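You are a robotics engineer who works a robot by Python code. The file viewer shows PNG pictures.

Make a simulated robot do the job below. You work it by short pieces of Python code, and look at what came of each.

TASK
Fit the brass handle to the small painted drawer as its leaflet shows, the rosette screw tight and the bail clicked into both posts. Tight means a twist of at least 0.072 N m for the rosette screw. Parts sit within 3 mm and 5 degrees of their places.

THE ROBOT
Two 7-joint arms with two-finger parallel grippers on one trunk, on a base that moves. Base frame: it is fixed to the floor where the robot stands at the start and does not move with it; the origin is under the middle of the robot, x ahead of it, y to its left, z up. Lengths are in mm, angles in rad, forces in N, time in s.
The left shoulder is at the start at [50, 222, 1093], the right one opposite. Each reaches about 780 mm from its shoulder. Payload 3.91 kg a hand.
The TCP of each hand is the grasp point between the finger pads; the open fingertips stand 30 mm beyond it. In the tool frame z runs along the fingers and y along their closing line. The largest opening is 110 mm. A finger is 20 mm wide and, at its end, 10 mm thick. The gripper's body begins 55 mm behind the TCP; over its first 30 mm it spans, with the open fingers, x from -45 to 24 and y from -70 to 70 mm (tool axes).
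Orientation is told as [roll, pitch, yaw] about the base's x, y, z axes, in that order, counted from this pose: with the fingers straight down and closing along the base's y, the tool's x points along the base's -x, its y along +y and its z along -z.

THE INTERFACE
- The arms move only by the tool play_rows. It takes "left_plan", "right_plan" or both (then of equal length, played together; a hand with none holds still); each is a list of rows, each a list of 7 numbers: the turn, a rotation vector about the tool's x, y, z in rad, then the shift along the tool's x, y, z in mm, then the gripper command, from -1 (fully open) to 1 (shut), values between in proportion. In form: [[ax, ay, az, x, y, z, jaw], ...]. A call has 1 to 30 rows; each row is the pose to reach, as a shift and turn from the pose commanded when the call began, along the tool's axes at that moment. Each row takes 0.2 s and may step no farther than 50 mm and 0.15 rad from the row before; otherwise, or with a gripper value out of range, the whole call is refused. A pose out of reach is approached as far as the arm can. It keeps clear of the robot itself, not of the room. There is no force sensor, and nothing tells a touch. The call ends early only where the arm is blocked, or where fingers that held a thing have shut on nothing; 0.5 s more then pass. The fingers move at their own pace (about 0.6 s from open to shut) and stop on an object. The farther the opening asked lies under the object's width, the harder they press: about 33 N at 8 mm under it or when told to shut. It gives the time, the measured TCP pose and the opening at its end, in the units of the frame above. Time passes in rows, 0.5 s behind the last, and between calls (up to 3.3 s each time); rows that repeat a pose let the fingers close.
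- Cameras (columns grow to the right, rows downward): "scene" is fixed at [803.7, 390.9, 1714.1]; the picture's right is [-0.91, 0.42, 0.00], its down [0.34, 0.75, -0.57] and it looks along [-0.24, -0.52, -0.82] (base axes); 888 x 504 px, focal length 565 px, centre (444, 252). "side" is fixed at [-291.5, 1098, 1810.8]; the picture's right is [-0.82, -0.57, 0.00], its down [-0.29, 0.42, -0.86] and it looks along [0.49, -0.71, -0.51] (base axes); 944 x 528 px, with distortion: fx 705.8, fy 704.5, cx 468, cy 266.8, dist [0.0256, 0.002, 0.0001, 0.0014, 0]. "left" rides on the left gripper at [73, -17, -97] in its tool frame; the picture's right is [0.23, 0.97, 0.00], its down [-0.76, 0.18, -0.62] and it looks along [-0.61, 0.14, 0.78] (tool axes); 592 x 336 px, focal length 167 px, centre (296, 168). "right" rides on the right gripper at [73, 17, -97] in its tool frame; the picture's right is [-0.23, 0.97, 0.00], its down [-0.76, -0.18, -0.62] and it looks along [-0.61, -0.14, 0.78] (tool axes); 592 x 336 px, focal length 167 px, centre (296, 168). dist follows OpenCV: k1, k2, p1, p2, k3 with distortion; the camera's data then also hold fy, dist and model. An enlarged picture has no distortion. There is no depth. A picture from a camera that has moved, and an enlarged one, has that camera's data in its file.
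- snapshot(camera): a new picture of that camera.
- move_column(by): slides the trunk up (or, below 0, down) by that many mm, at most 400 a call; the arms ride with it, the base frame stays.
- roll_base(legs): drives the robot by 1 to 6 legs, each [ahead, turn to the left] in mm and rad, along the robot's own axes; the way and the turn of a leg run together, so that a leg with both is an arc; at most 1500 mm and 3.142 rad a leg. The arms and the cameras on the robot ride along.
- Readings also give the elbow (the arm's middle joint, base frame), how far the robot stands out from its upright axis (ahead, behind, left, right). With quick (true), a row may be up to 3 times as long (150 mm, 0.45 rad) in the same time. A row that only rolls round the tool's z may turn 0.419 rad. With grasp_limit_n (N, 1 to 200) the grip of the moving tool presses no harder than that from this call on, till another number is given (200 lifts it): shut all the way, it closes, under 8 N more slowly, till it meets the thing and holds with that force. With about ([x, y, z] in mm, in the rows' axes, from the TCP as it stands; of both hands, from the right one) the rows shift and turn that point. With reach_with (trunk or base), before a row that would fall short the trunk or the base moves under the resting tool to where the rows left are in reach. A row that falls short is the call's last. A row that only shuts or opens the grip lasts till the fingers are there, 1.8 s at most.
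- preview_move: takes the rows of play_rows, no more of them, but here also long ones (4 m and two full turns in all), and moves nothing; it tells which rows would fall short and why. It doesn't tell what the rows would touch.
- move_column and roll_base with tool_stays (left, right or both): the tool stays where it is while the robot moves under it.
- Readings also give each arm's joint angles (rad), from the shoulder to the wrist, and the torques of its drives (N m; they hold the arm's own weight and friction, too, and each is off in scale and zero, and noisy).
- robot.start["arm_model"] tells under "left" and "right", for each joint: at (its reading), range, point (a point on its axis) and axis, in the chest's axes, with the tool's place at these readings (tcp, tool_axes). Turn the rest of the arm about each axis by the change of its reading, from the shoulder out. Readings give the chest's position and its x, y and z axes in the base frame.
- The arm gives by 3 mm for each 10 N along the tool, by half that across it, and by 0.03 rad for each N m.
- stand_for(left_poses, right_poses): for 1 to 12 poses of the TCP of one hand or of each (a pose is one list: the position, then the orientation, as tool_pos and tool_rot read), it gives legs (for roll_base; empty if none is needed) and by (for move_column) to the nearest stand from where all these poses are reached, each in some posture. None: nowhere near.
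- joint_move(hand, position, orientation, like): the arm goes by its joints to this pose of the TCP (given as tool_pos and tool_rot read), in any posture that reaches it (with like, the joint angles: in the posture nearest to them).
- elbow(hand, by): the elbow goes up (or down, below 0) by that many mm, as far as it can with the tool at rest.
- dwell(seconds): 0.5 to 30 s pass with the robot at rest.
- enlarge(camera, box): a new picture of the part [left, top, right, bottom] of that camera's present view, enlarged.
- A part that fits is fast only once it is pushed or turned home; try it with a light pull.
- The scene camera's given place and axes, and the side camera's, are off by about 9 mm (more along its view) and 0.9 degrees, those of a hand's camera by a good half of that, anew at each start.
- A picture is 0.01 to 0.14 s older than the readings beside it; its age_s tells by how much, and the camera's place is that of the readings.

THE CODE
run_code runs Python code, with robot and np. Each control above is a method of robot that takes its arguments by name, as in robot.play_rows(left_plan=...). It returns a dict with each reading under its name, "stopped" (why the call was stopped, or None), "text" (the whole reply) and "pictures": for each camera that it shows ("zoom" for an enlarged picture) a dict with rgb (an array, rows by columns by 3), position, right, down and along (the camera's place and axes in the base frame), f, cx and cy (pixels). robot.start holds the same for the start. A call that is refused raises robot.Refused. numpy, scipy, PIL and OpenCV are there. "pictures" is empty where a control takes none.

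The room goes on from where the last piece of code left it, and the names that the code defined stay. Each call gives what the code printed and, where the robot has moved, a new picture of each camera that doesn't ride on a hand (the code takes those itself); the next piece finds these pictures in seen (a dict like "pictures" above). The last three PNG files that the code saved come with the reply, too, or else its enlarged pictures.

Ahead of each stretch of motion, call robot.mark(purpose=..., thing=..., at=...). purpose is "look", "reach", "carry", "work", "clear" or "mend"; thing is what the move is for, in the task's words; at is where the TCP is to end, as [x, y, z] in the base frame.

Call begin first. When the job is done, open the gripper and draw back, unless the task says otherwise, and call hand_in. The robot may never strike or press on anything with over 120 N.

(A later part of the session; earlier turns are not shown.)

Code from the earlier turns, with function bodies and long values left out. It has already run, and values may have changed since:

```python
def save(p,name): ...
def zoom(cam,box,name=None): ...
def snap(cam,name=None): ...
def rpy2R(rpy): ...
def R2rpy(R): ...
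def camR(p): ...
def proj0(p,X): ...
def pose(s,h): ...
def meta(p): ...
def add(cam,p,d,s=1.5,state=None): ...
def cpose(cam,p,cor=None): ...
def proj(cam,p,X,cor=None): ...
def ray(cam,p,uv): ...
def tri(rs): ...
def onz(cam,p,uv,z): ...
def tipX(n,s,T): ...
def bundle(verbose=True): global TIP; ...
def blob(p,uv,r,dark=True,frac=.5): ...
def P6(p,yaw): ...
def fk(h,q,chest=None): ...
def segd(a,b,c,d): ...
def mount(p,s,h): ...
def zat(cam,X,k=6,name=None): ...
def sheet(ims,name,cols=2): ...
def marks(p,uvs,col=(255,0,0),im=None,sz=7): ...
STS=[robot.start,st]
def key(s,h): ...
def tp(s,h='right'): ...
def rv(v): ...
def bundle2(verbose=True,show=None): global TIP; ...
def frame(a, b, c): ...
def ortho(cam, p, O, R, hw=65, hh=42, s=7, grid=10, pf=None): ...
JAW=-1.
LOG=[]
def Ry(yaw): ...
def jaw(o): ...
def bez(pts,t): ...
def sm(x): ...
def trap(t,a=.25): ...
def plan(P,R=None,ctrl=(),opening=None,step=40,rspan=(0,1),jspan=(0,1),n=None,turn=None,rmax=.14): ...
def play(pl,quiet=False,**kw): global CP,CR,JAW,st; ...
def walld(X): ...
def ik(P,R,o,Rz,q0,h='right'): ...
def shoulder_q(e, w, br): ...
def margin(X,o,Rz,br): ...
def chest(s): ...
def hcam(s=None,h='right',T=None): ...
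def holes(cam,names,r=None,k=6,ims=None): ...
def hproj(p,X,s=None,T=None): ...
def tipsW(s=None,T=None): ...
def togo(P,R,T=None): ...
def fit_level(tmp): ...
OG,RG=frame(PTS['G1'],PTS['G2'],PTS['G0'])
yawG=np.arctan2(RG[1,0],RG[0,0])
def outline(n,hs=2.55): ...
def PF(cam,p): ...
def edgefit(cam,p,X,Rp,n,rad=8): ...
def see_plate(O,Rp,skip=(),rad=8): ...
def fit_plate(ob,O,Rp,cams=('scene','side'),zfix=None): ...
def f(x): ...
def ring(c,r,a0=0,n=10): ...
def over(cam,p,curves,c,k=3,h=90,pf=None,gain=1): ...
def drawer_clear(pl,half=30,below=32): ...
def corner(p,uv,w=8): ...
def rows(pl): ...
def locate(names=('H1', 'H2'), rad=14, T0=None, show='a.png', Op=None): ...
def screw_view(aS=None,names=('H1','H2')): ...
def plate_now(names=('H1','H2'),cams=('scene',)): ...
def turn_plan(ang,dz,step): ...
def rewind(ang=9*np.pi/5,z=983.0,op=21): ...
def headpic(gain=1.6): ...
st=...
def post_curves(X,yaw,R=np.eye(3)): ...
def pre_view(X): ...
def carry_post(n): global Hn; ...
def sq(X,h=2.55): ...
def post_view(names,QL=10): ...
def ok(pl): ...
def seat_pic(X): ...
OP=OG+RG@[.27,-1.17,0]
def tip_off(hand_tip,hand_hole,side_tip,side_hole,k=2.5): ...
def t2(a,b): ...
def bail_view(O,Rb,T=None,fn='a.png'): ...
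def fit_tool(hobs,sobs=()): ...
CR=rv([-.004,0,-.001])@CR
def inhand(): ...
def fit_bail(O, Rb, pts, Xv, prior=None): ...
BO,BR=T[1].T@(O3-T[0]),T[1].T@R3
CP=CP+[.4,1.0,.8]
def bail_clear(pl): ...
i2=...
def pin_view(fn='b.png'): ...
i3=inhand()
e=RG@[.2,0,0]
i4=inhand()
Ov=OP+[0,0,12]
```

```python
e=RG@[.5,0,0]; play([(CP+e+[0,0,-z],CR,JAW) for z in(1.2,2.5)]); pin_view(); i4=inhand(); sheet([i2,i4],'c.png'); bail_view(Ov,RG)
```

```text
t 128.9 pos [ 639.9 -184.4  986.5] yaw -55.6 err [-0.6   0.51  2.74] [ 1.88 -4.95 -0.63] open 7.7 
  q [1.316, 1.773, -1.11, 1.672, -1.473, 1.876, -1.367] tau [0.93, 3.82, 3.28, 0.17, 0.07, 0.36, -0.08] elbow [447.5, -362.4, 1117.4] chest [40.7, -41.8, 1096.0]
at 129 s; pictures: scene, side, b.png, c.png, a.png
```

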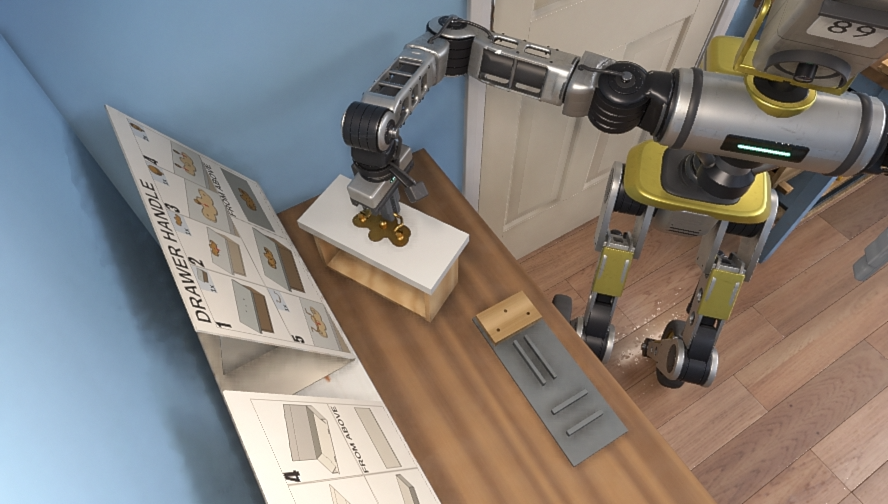

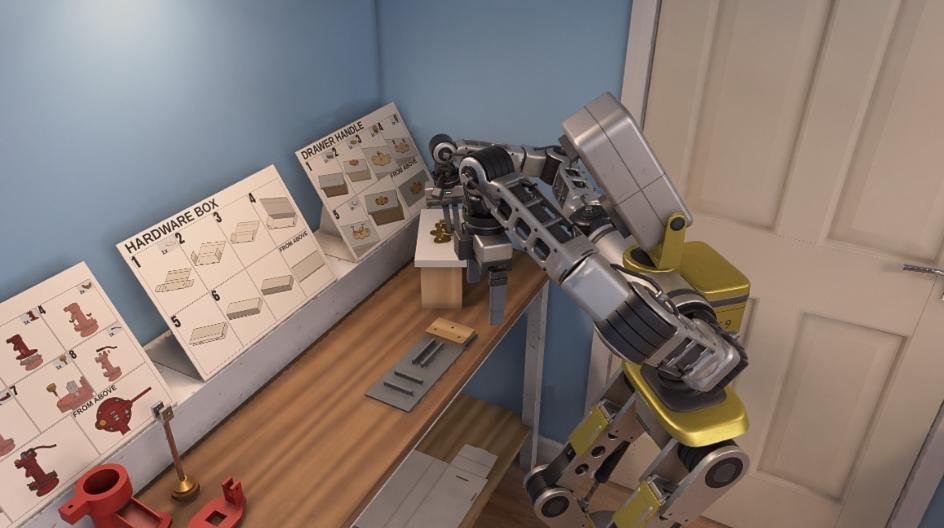

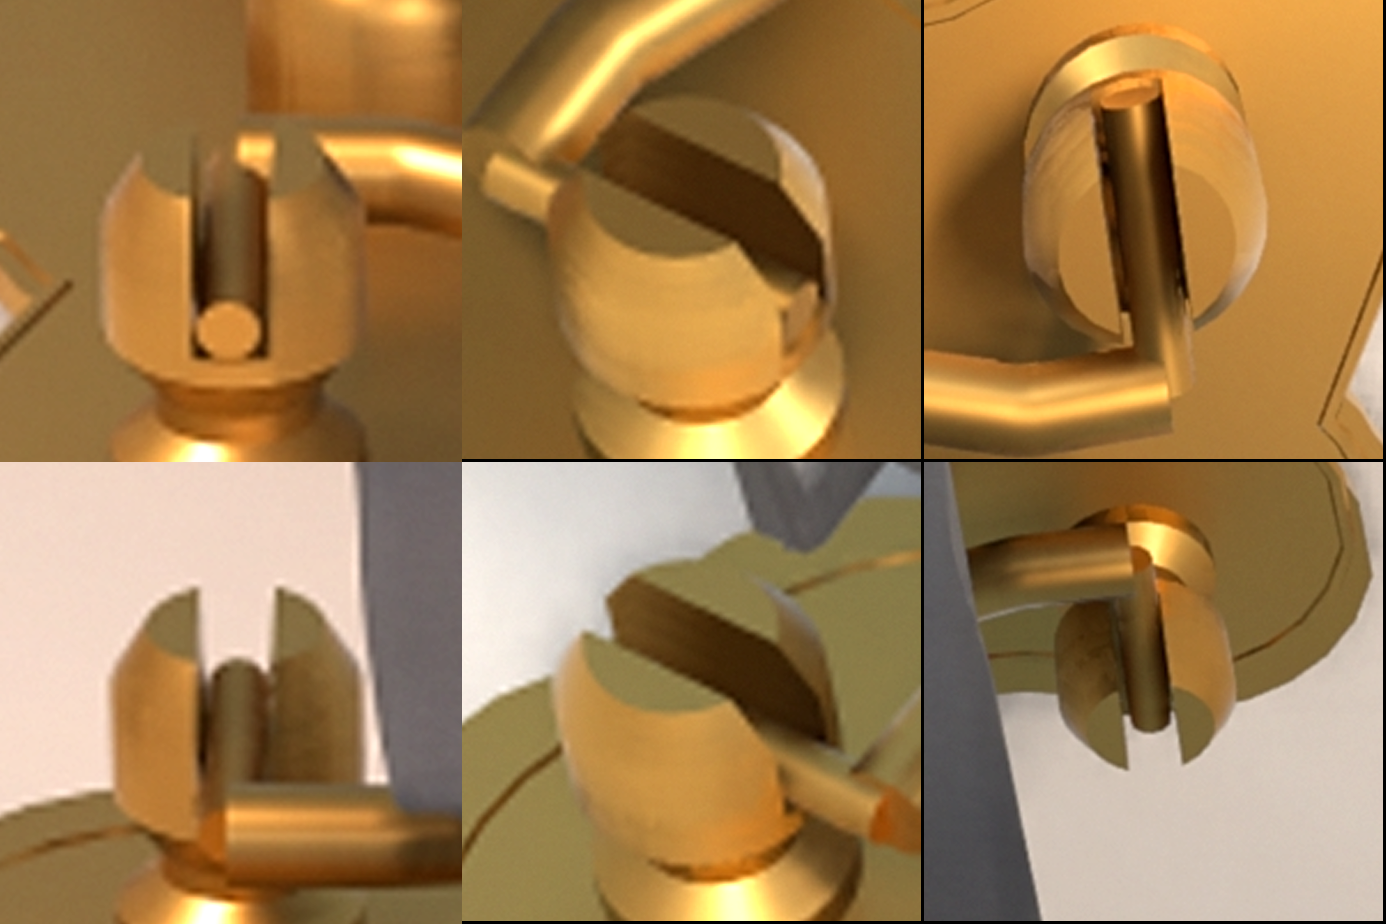

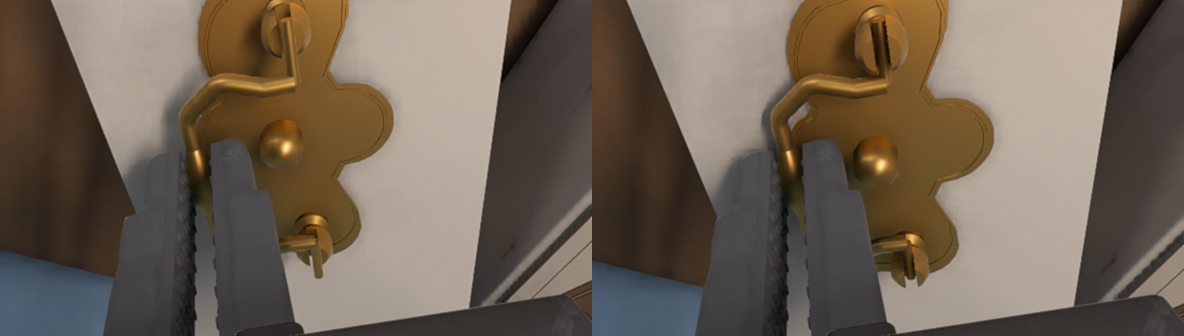

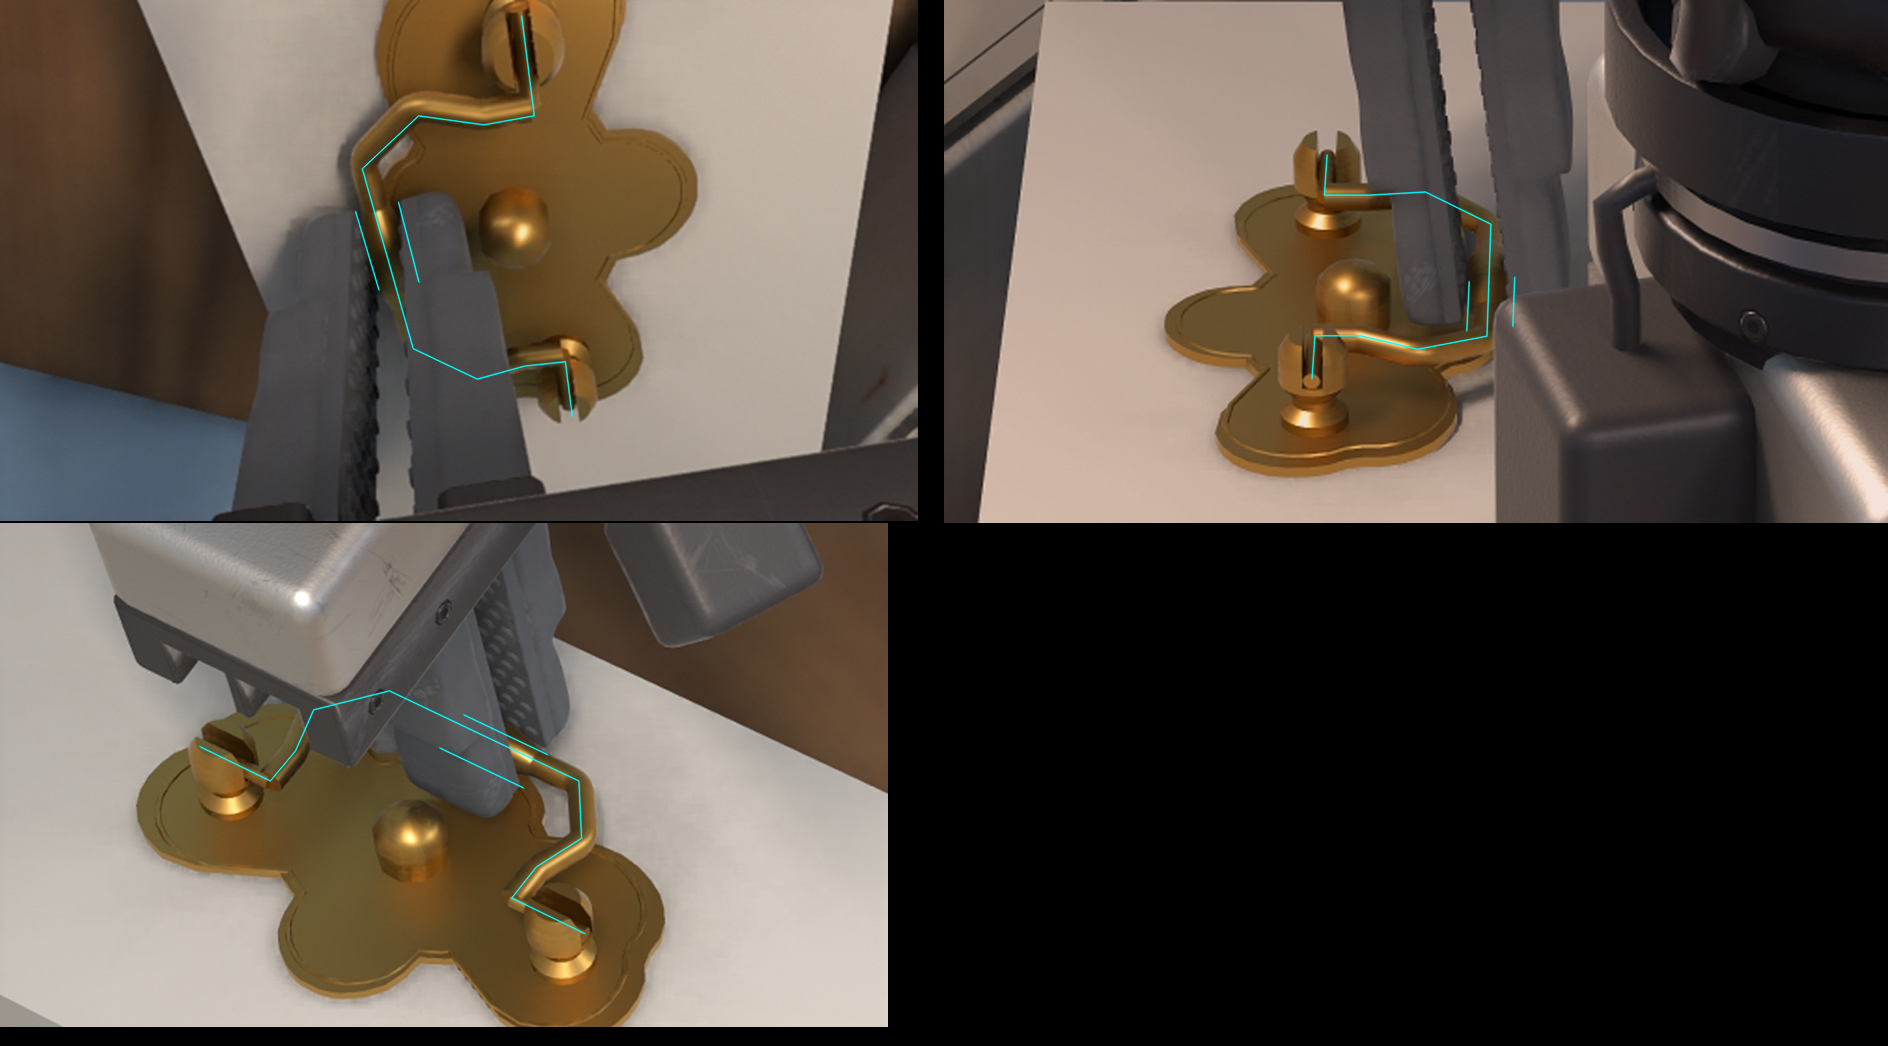

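```python
play([(CP+[0,0,z],CR,JAW) for z in(2,3.7)]); pin_view(); i4=inhand(); sheet([i2,i4],'c.png')
```

```text
t 129.6 pos [ 639.9 -184.4  986.7] yaw -55.5 err [-0.6   0.51 -0.76] [-1.21 -2.22  0.39] open 7.7 
  q [1.316, 1.77, -1.107, 1.672, -1.473, 1.883, -1.365] tau [3.1, 3.19, 6.46, -0.67, 0.01, 0.44, 0.0] elbow [447.5, -362.4, 1117.4] chest [41.1, -42.0, 1095.7]
at 130 s; pictures: scene, side, b.png, c.png
```

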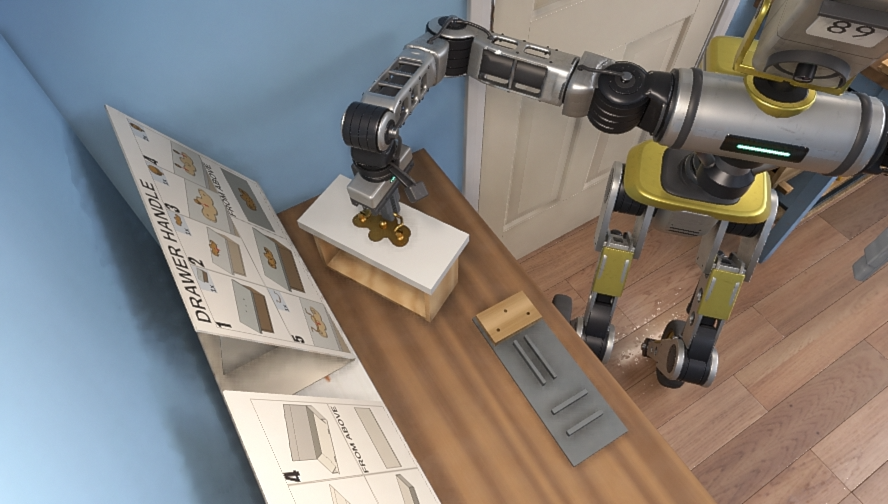

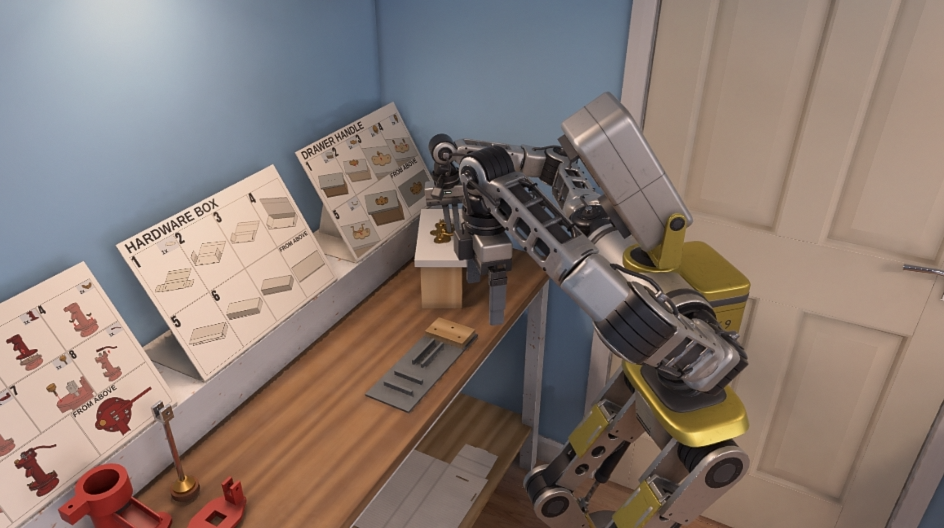

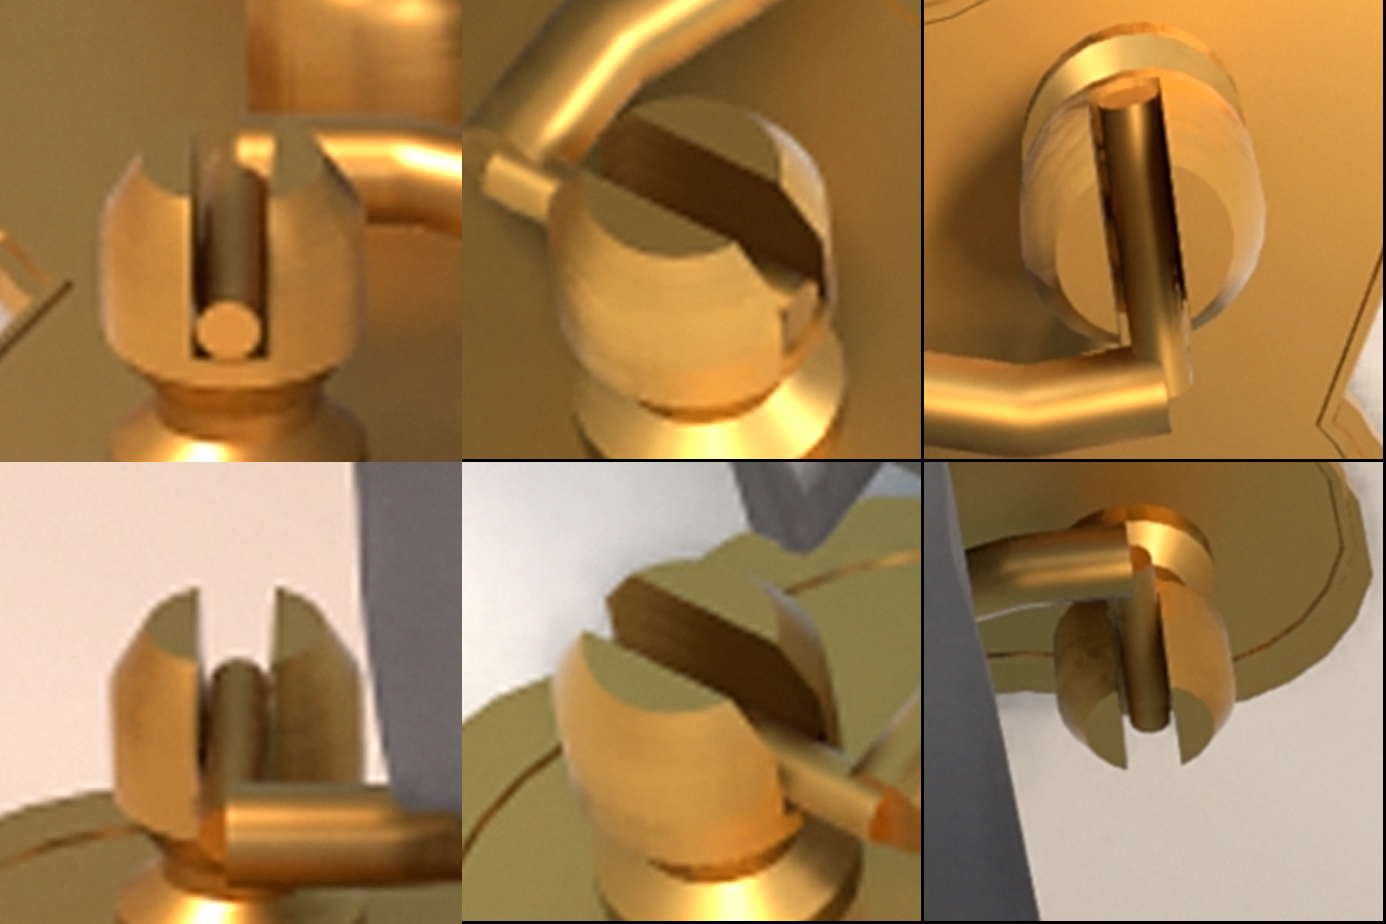

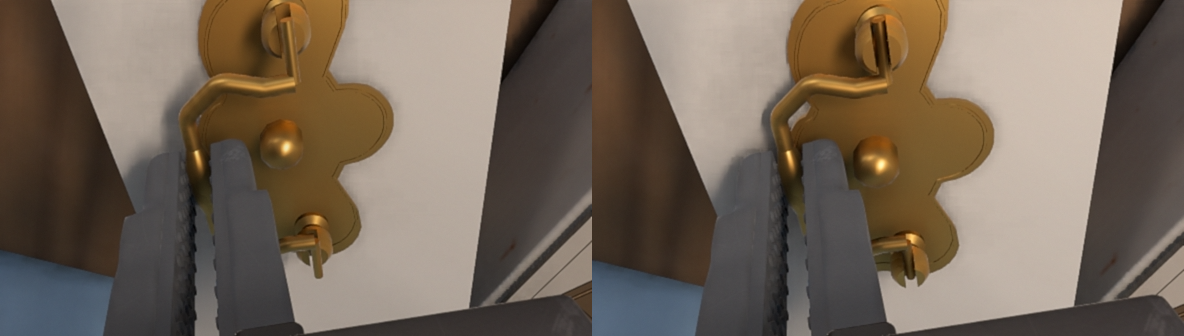

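```python
Pend=np.array([560.,-215,1035])
robot.mark(purpose='clear',thing='bail',at=list(map(float,Pend)))
J0=JAW; JAW=jaw(13)
pl=[(CP,CR,JAW)]+plan(Pend,Ry(yawG-np.pi/2),ctrl=[CP-CR[:,2]*35,CP+[-10,-5,52]],opening=110,rspan=(.1,.6),jspan=(.35,1),step=30)
JAW=J0; print(np.array([np.r_[p,55*(1-j)] for p,_,j in pl]).round())
if ok(pl):
    play(pl)
    sheet([zat('scene',OP,9),zat('side',OP+[0,0,5],14)],'a.png',1); pin_view(); sheet([zat('right',OP,3),snap('right')],'c.png')
```

```text
[[ 641. -185.  987.   13.]
 [ 641. -185.  996.   13.]
 [ 635. -187. 1019.   13.]
 [ 615. -195. 1032.   35.]
 [ 591. -204. 1035.   69.]
 [ 568. -212. 1035.   99.]
 [ 560. -215. 1035.  110.]]
every row is in reach
t 131.7 pos [ 559.3 -214.1 1033.5] yaw -55.6 err [-0.7  0.9 -1.5] [ 1.39 -0.26 -3.65] open 109.7 
  q [1.166, 2.155, -0.92, 2.011, -1.234, 1.745, -1.335] tau [0.28, 4.38, 5.09, -1.8, 0.07, 0.08, -0.05] elbow [357.5, -412.4, 1165.7] chest [41.1, -42.0, 1095.8]
at 132 s; pictures: scene, side, a.png, b.png, c.png
```

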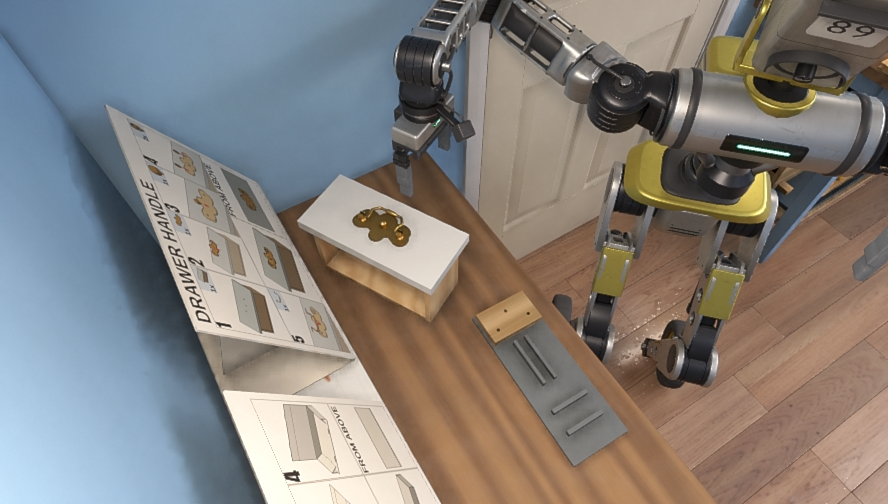

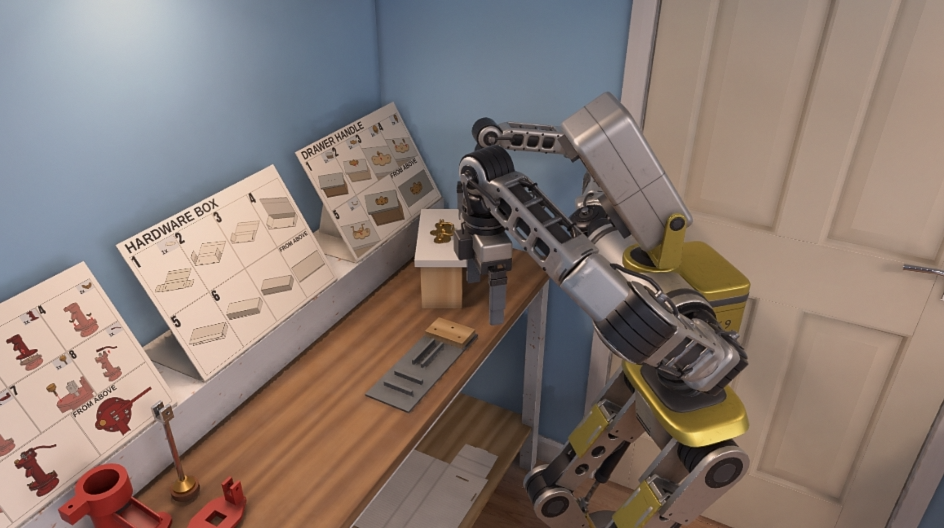

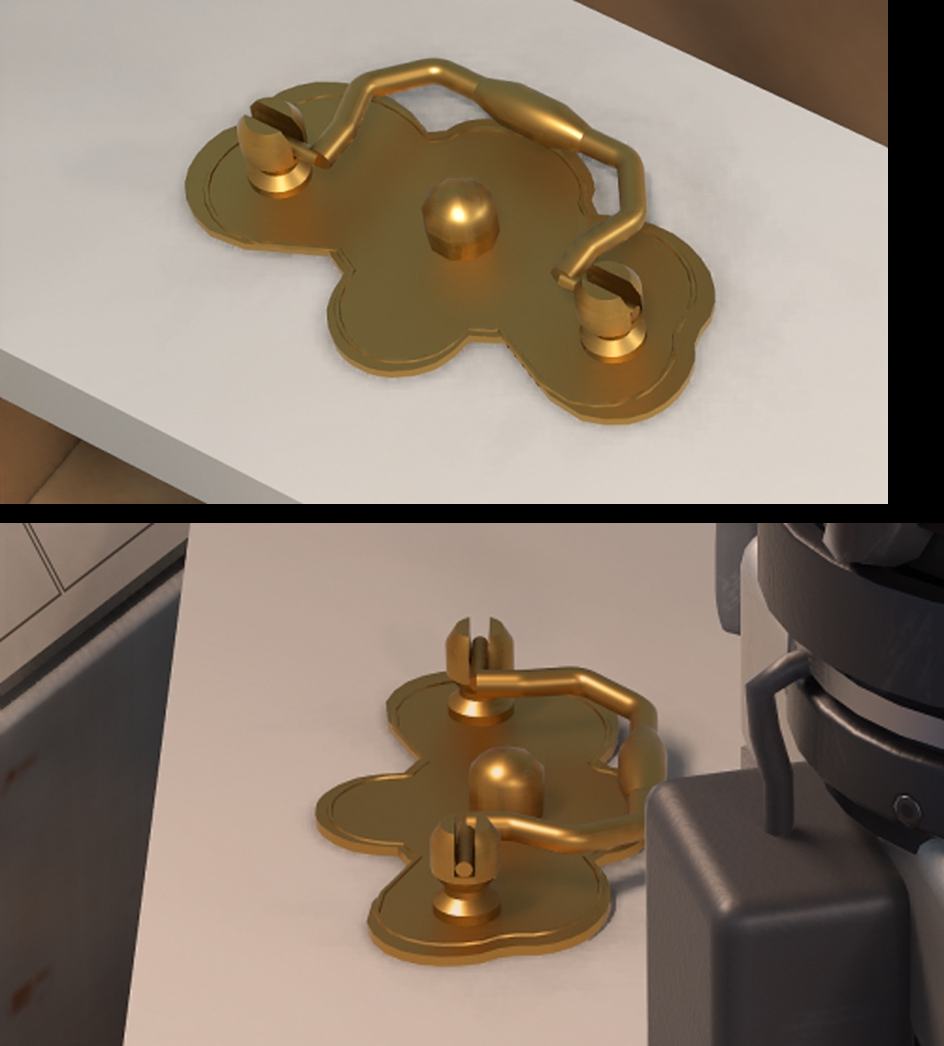

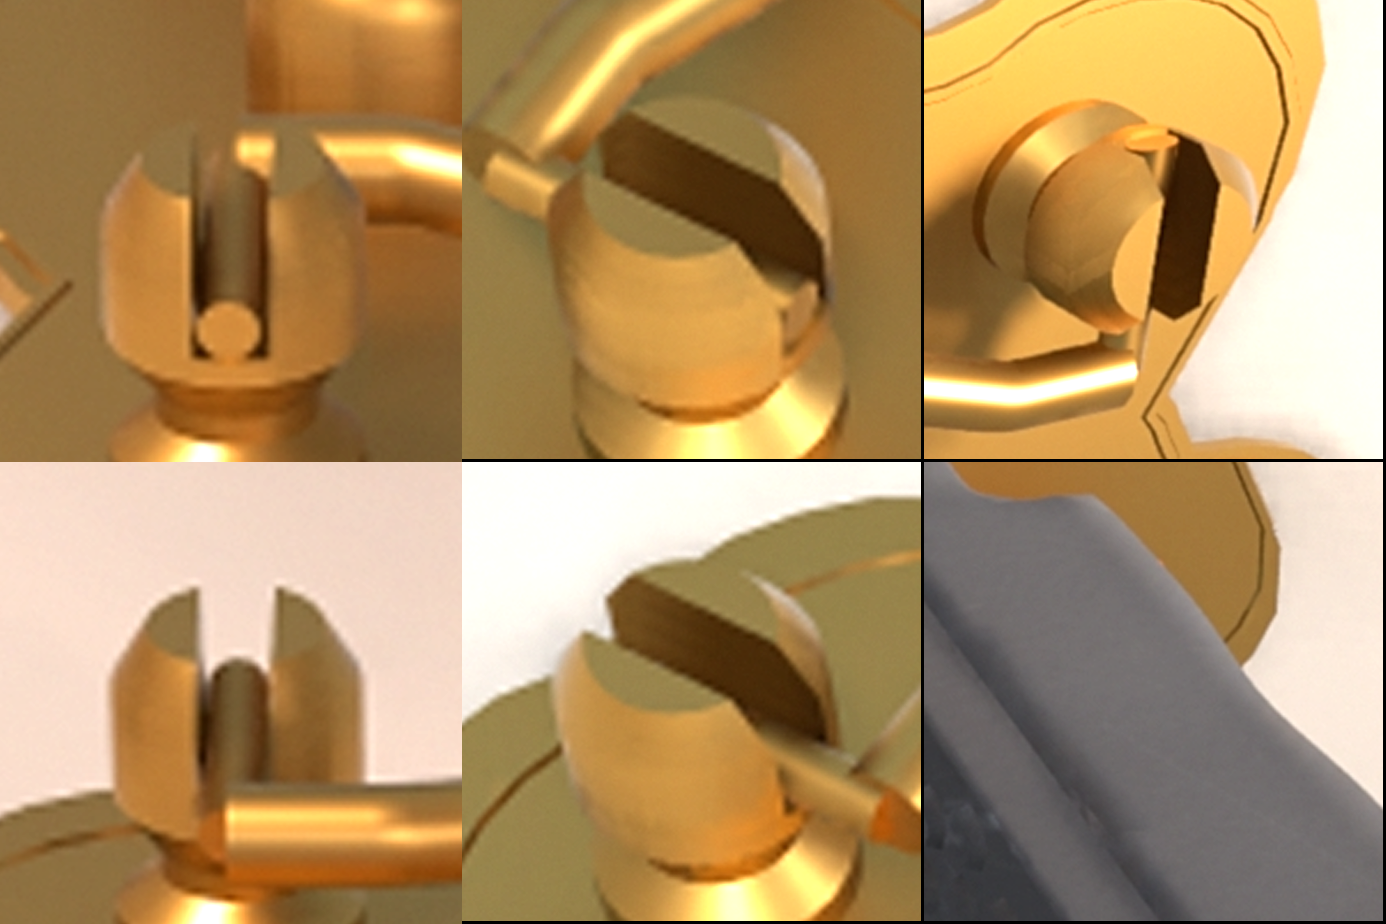

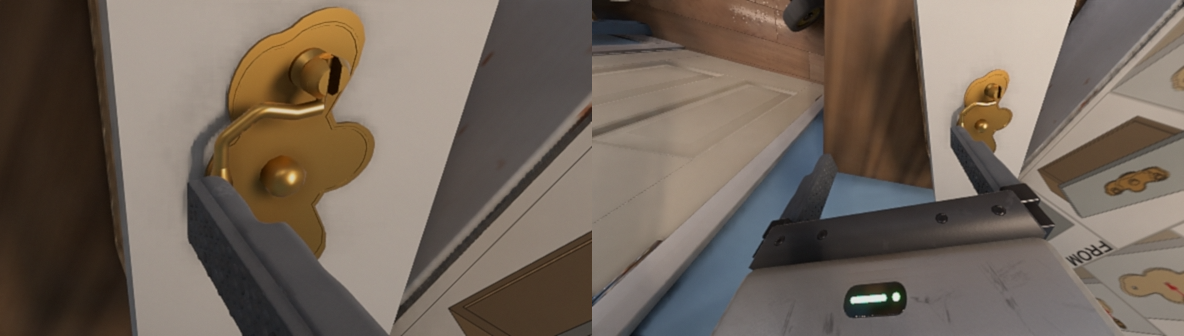

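```python
def gfeat(q):
    def h(q): p,r,pts=fk('right',q); return np.array([pts[3][2],pts[5][2],p[2],pts[2][2],pts[4][2]])
    q=np.array(q); return np.array([(h(q+1e-4*e)-h(q))/1e-4/1000 for e in np.eye(7)[:4]])
free=[l[2] for l in LOG if round(l[2]['time_s'],1) in(15.1,21.6,27.4,30.9,35.0,35.8,85.0,90.0,91.6,92.5,103.0,108.4,109.5,118.1,120.9,125.0,125.6,126.7)]+STS
A=np.vstack([gfeat(s['right_joint angles']) for s in free]); b=np.concatenate([s['right_joint torques'][:4] for s in free])
w=np.linalg.lstsq(A,b,rcond=None)[0]; print('free scatter',(A@w-b).reshape(-1,4).std(0),'now minus weight',np.array(st['right_joint torques'][:4])-gfeat(st['right_joint angles'])@w)
o,Rz=chest(st); E=o+Rz@fk('right',st['right_joint angles'])[2][3]; print(E,walld(E),st['stands out'],st['stopped'])
zoom('scene',[420,0,600,100],'a.png');
```

```text
free scatter [0.25 0.49 0.12 0.16] now minus weight [ 0.85  0.06 -0.   -0.22]
[ 357.26 -411.86 1166.32] 80.4883732511549 [436.0, 293.0, 389.0, 558.0] None
at 132 s; pictures: a.png
```

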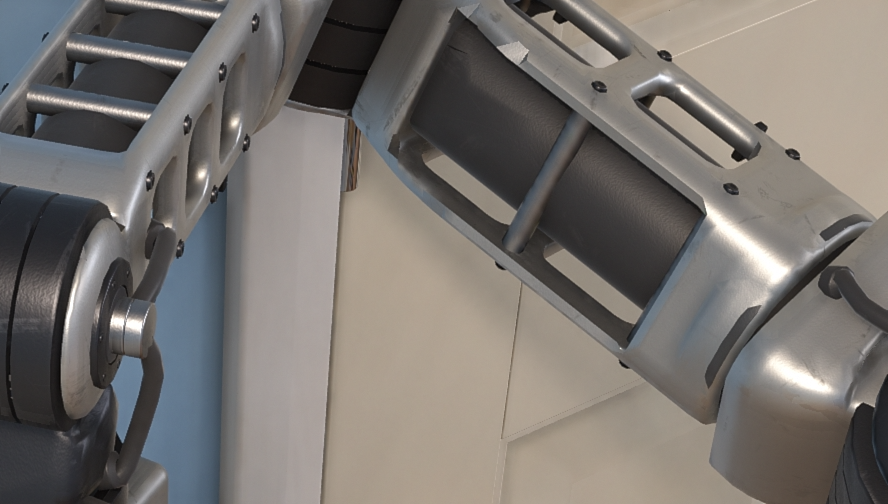

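Request:
hand_in()

```text
Handed in.
```

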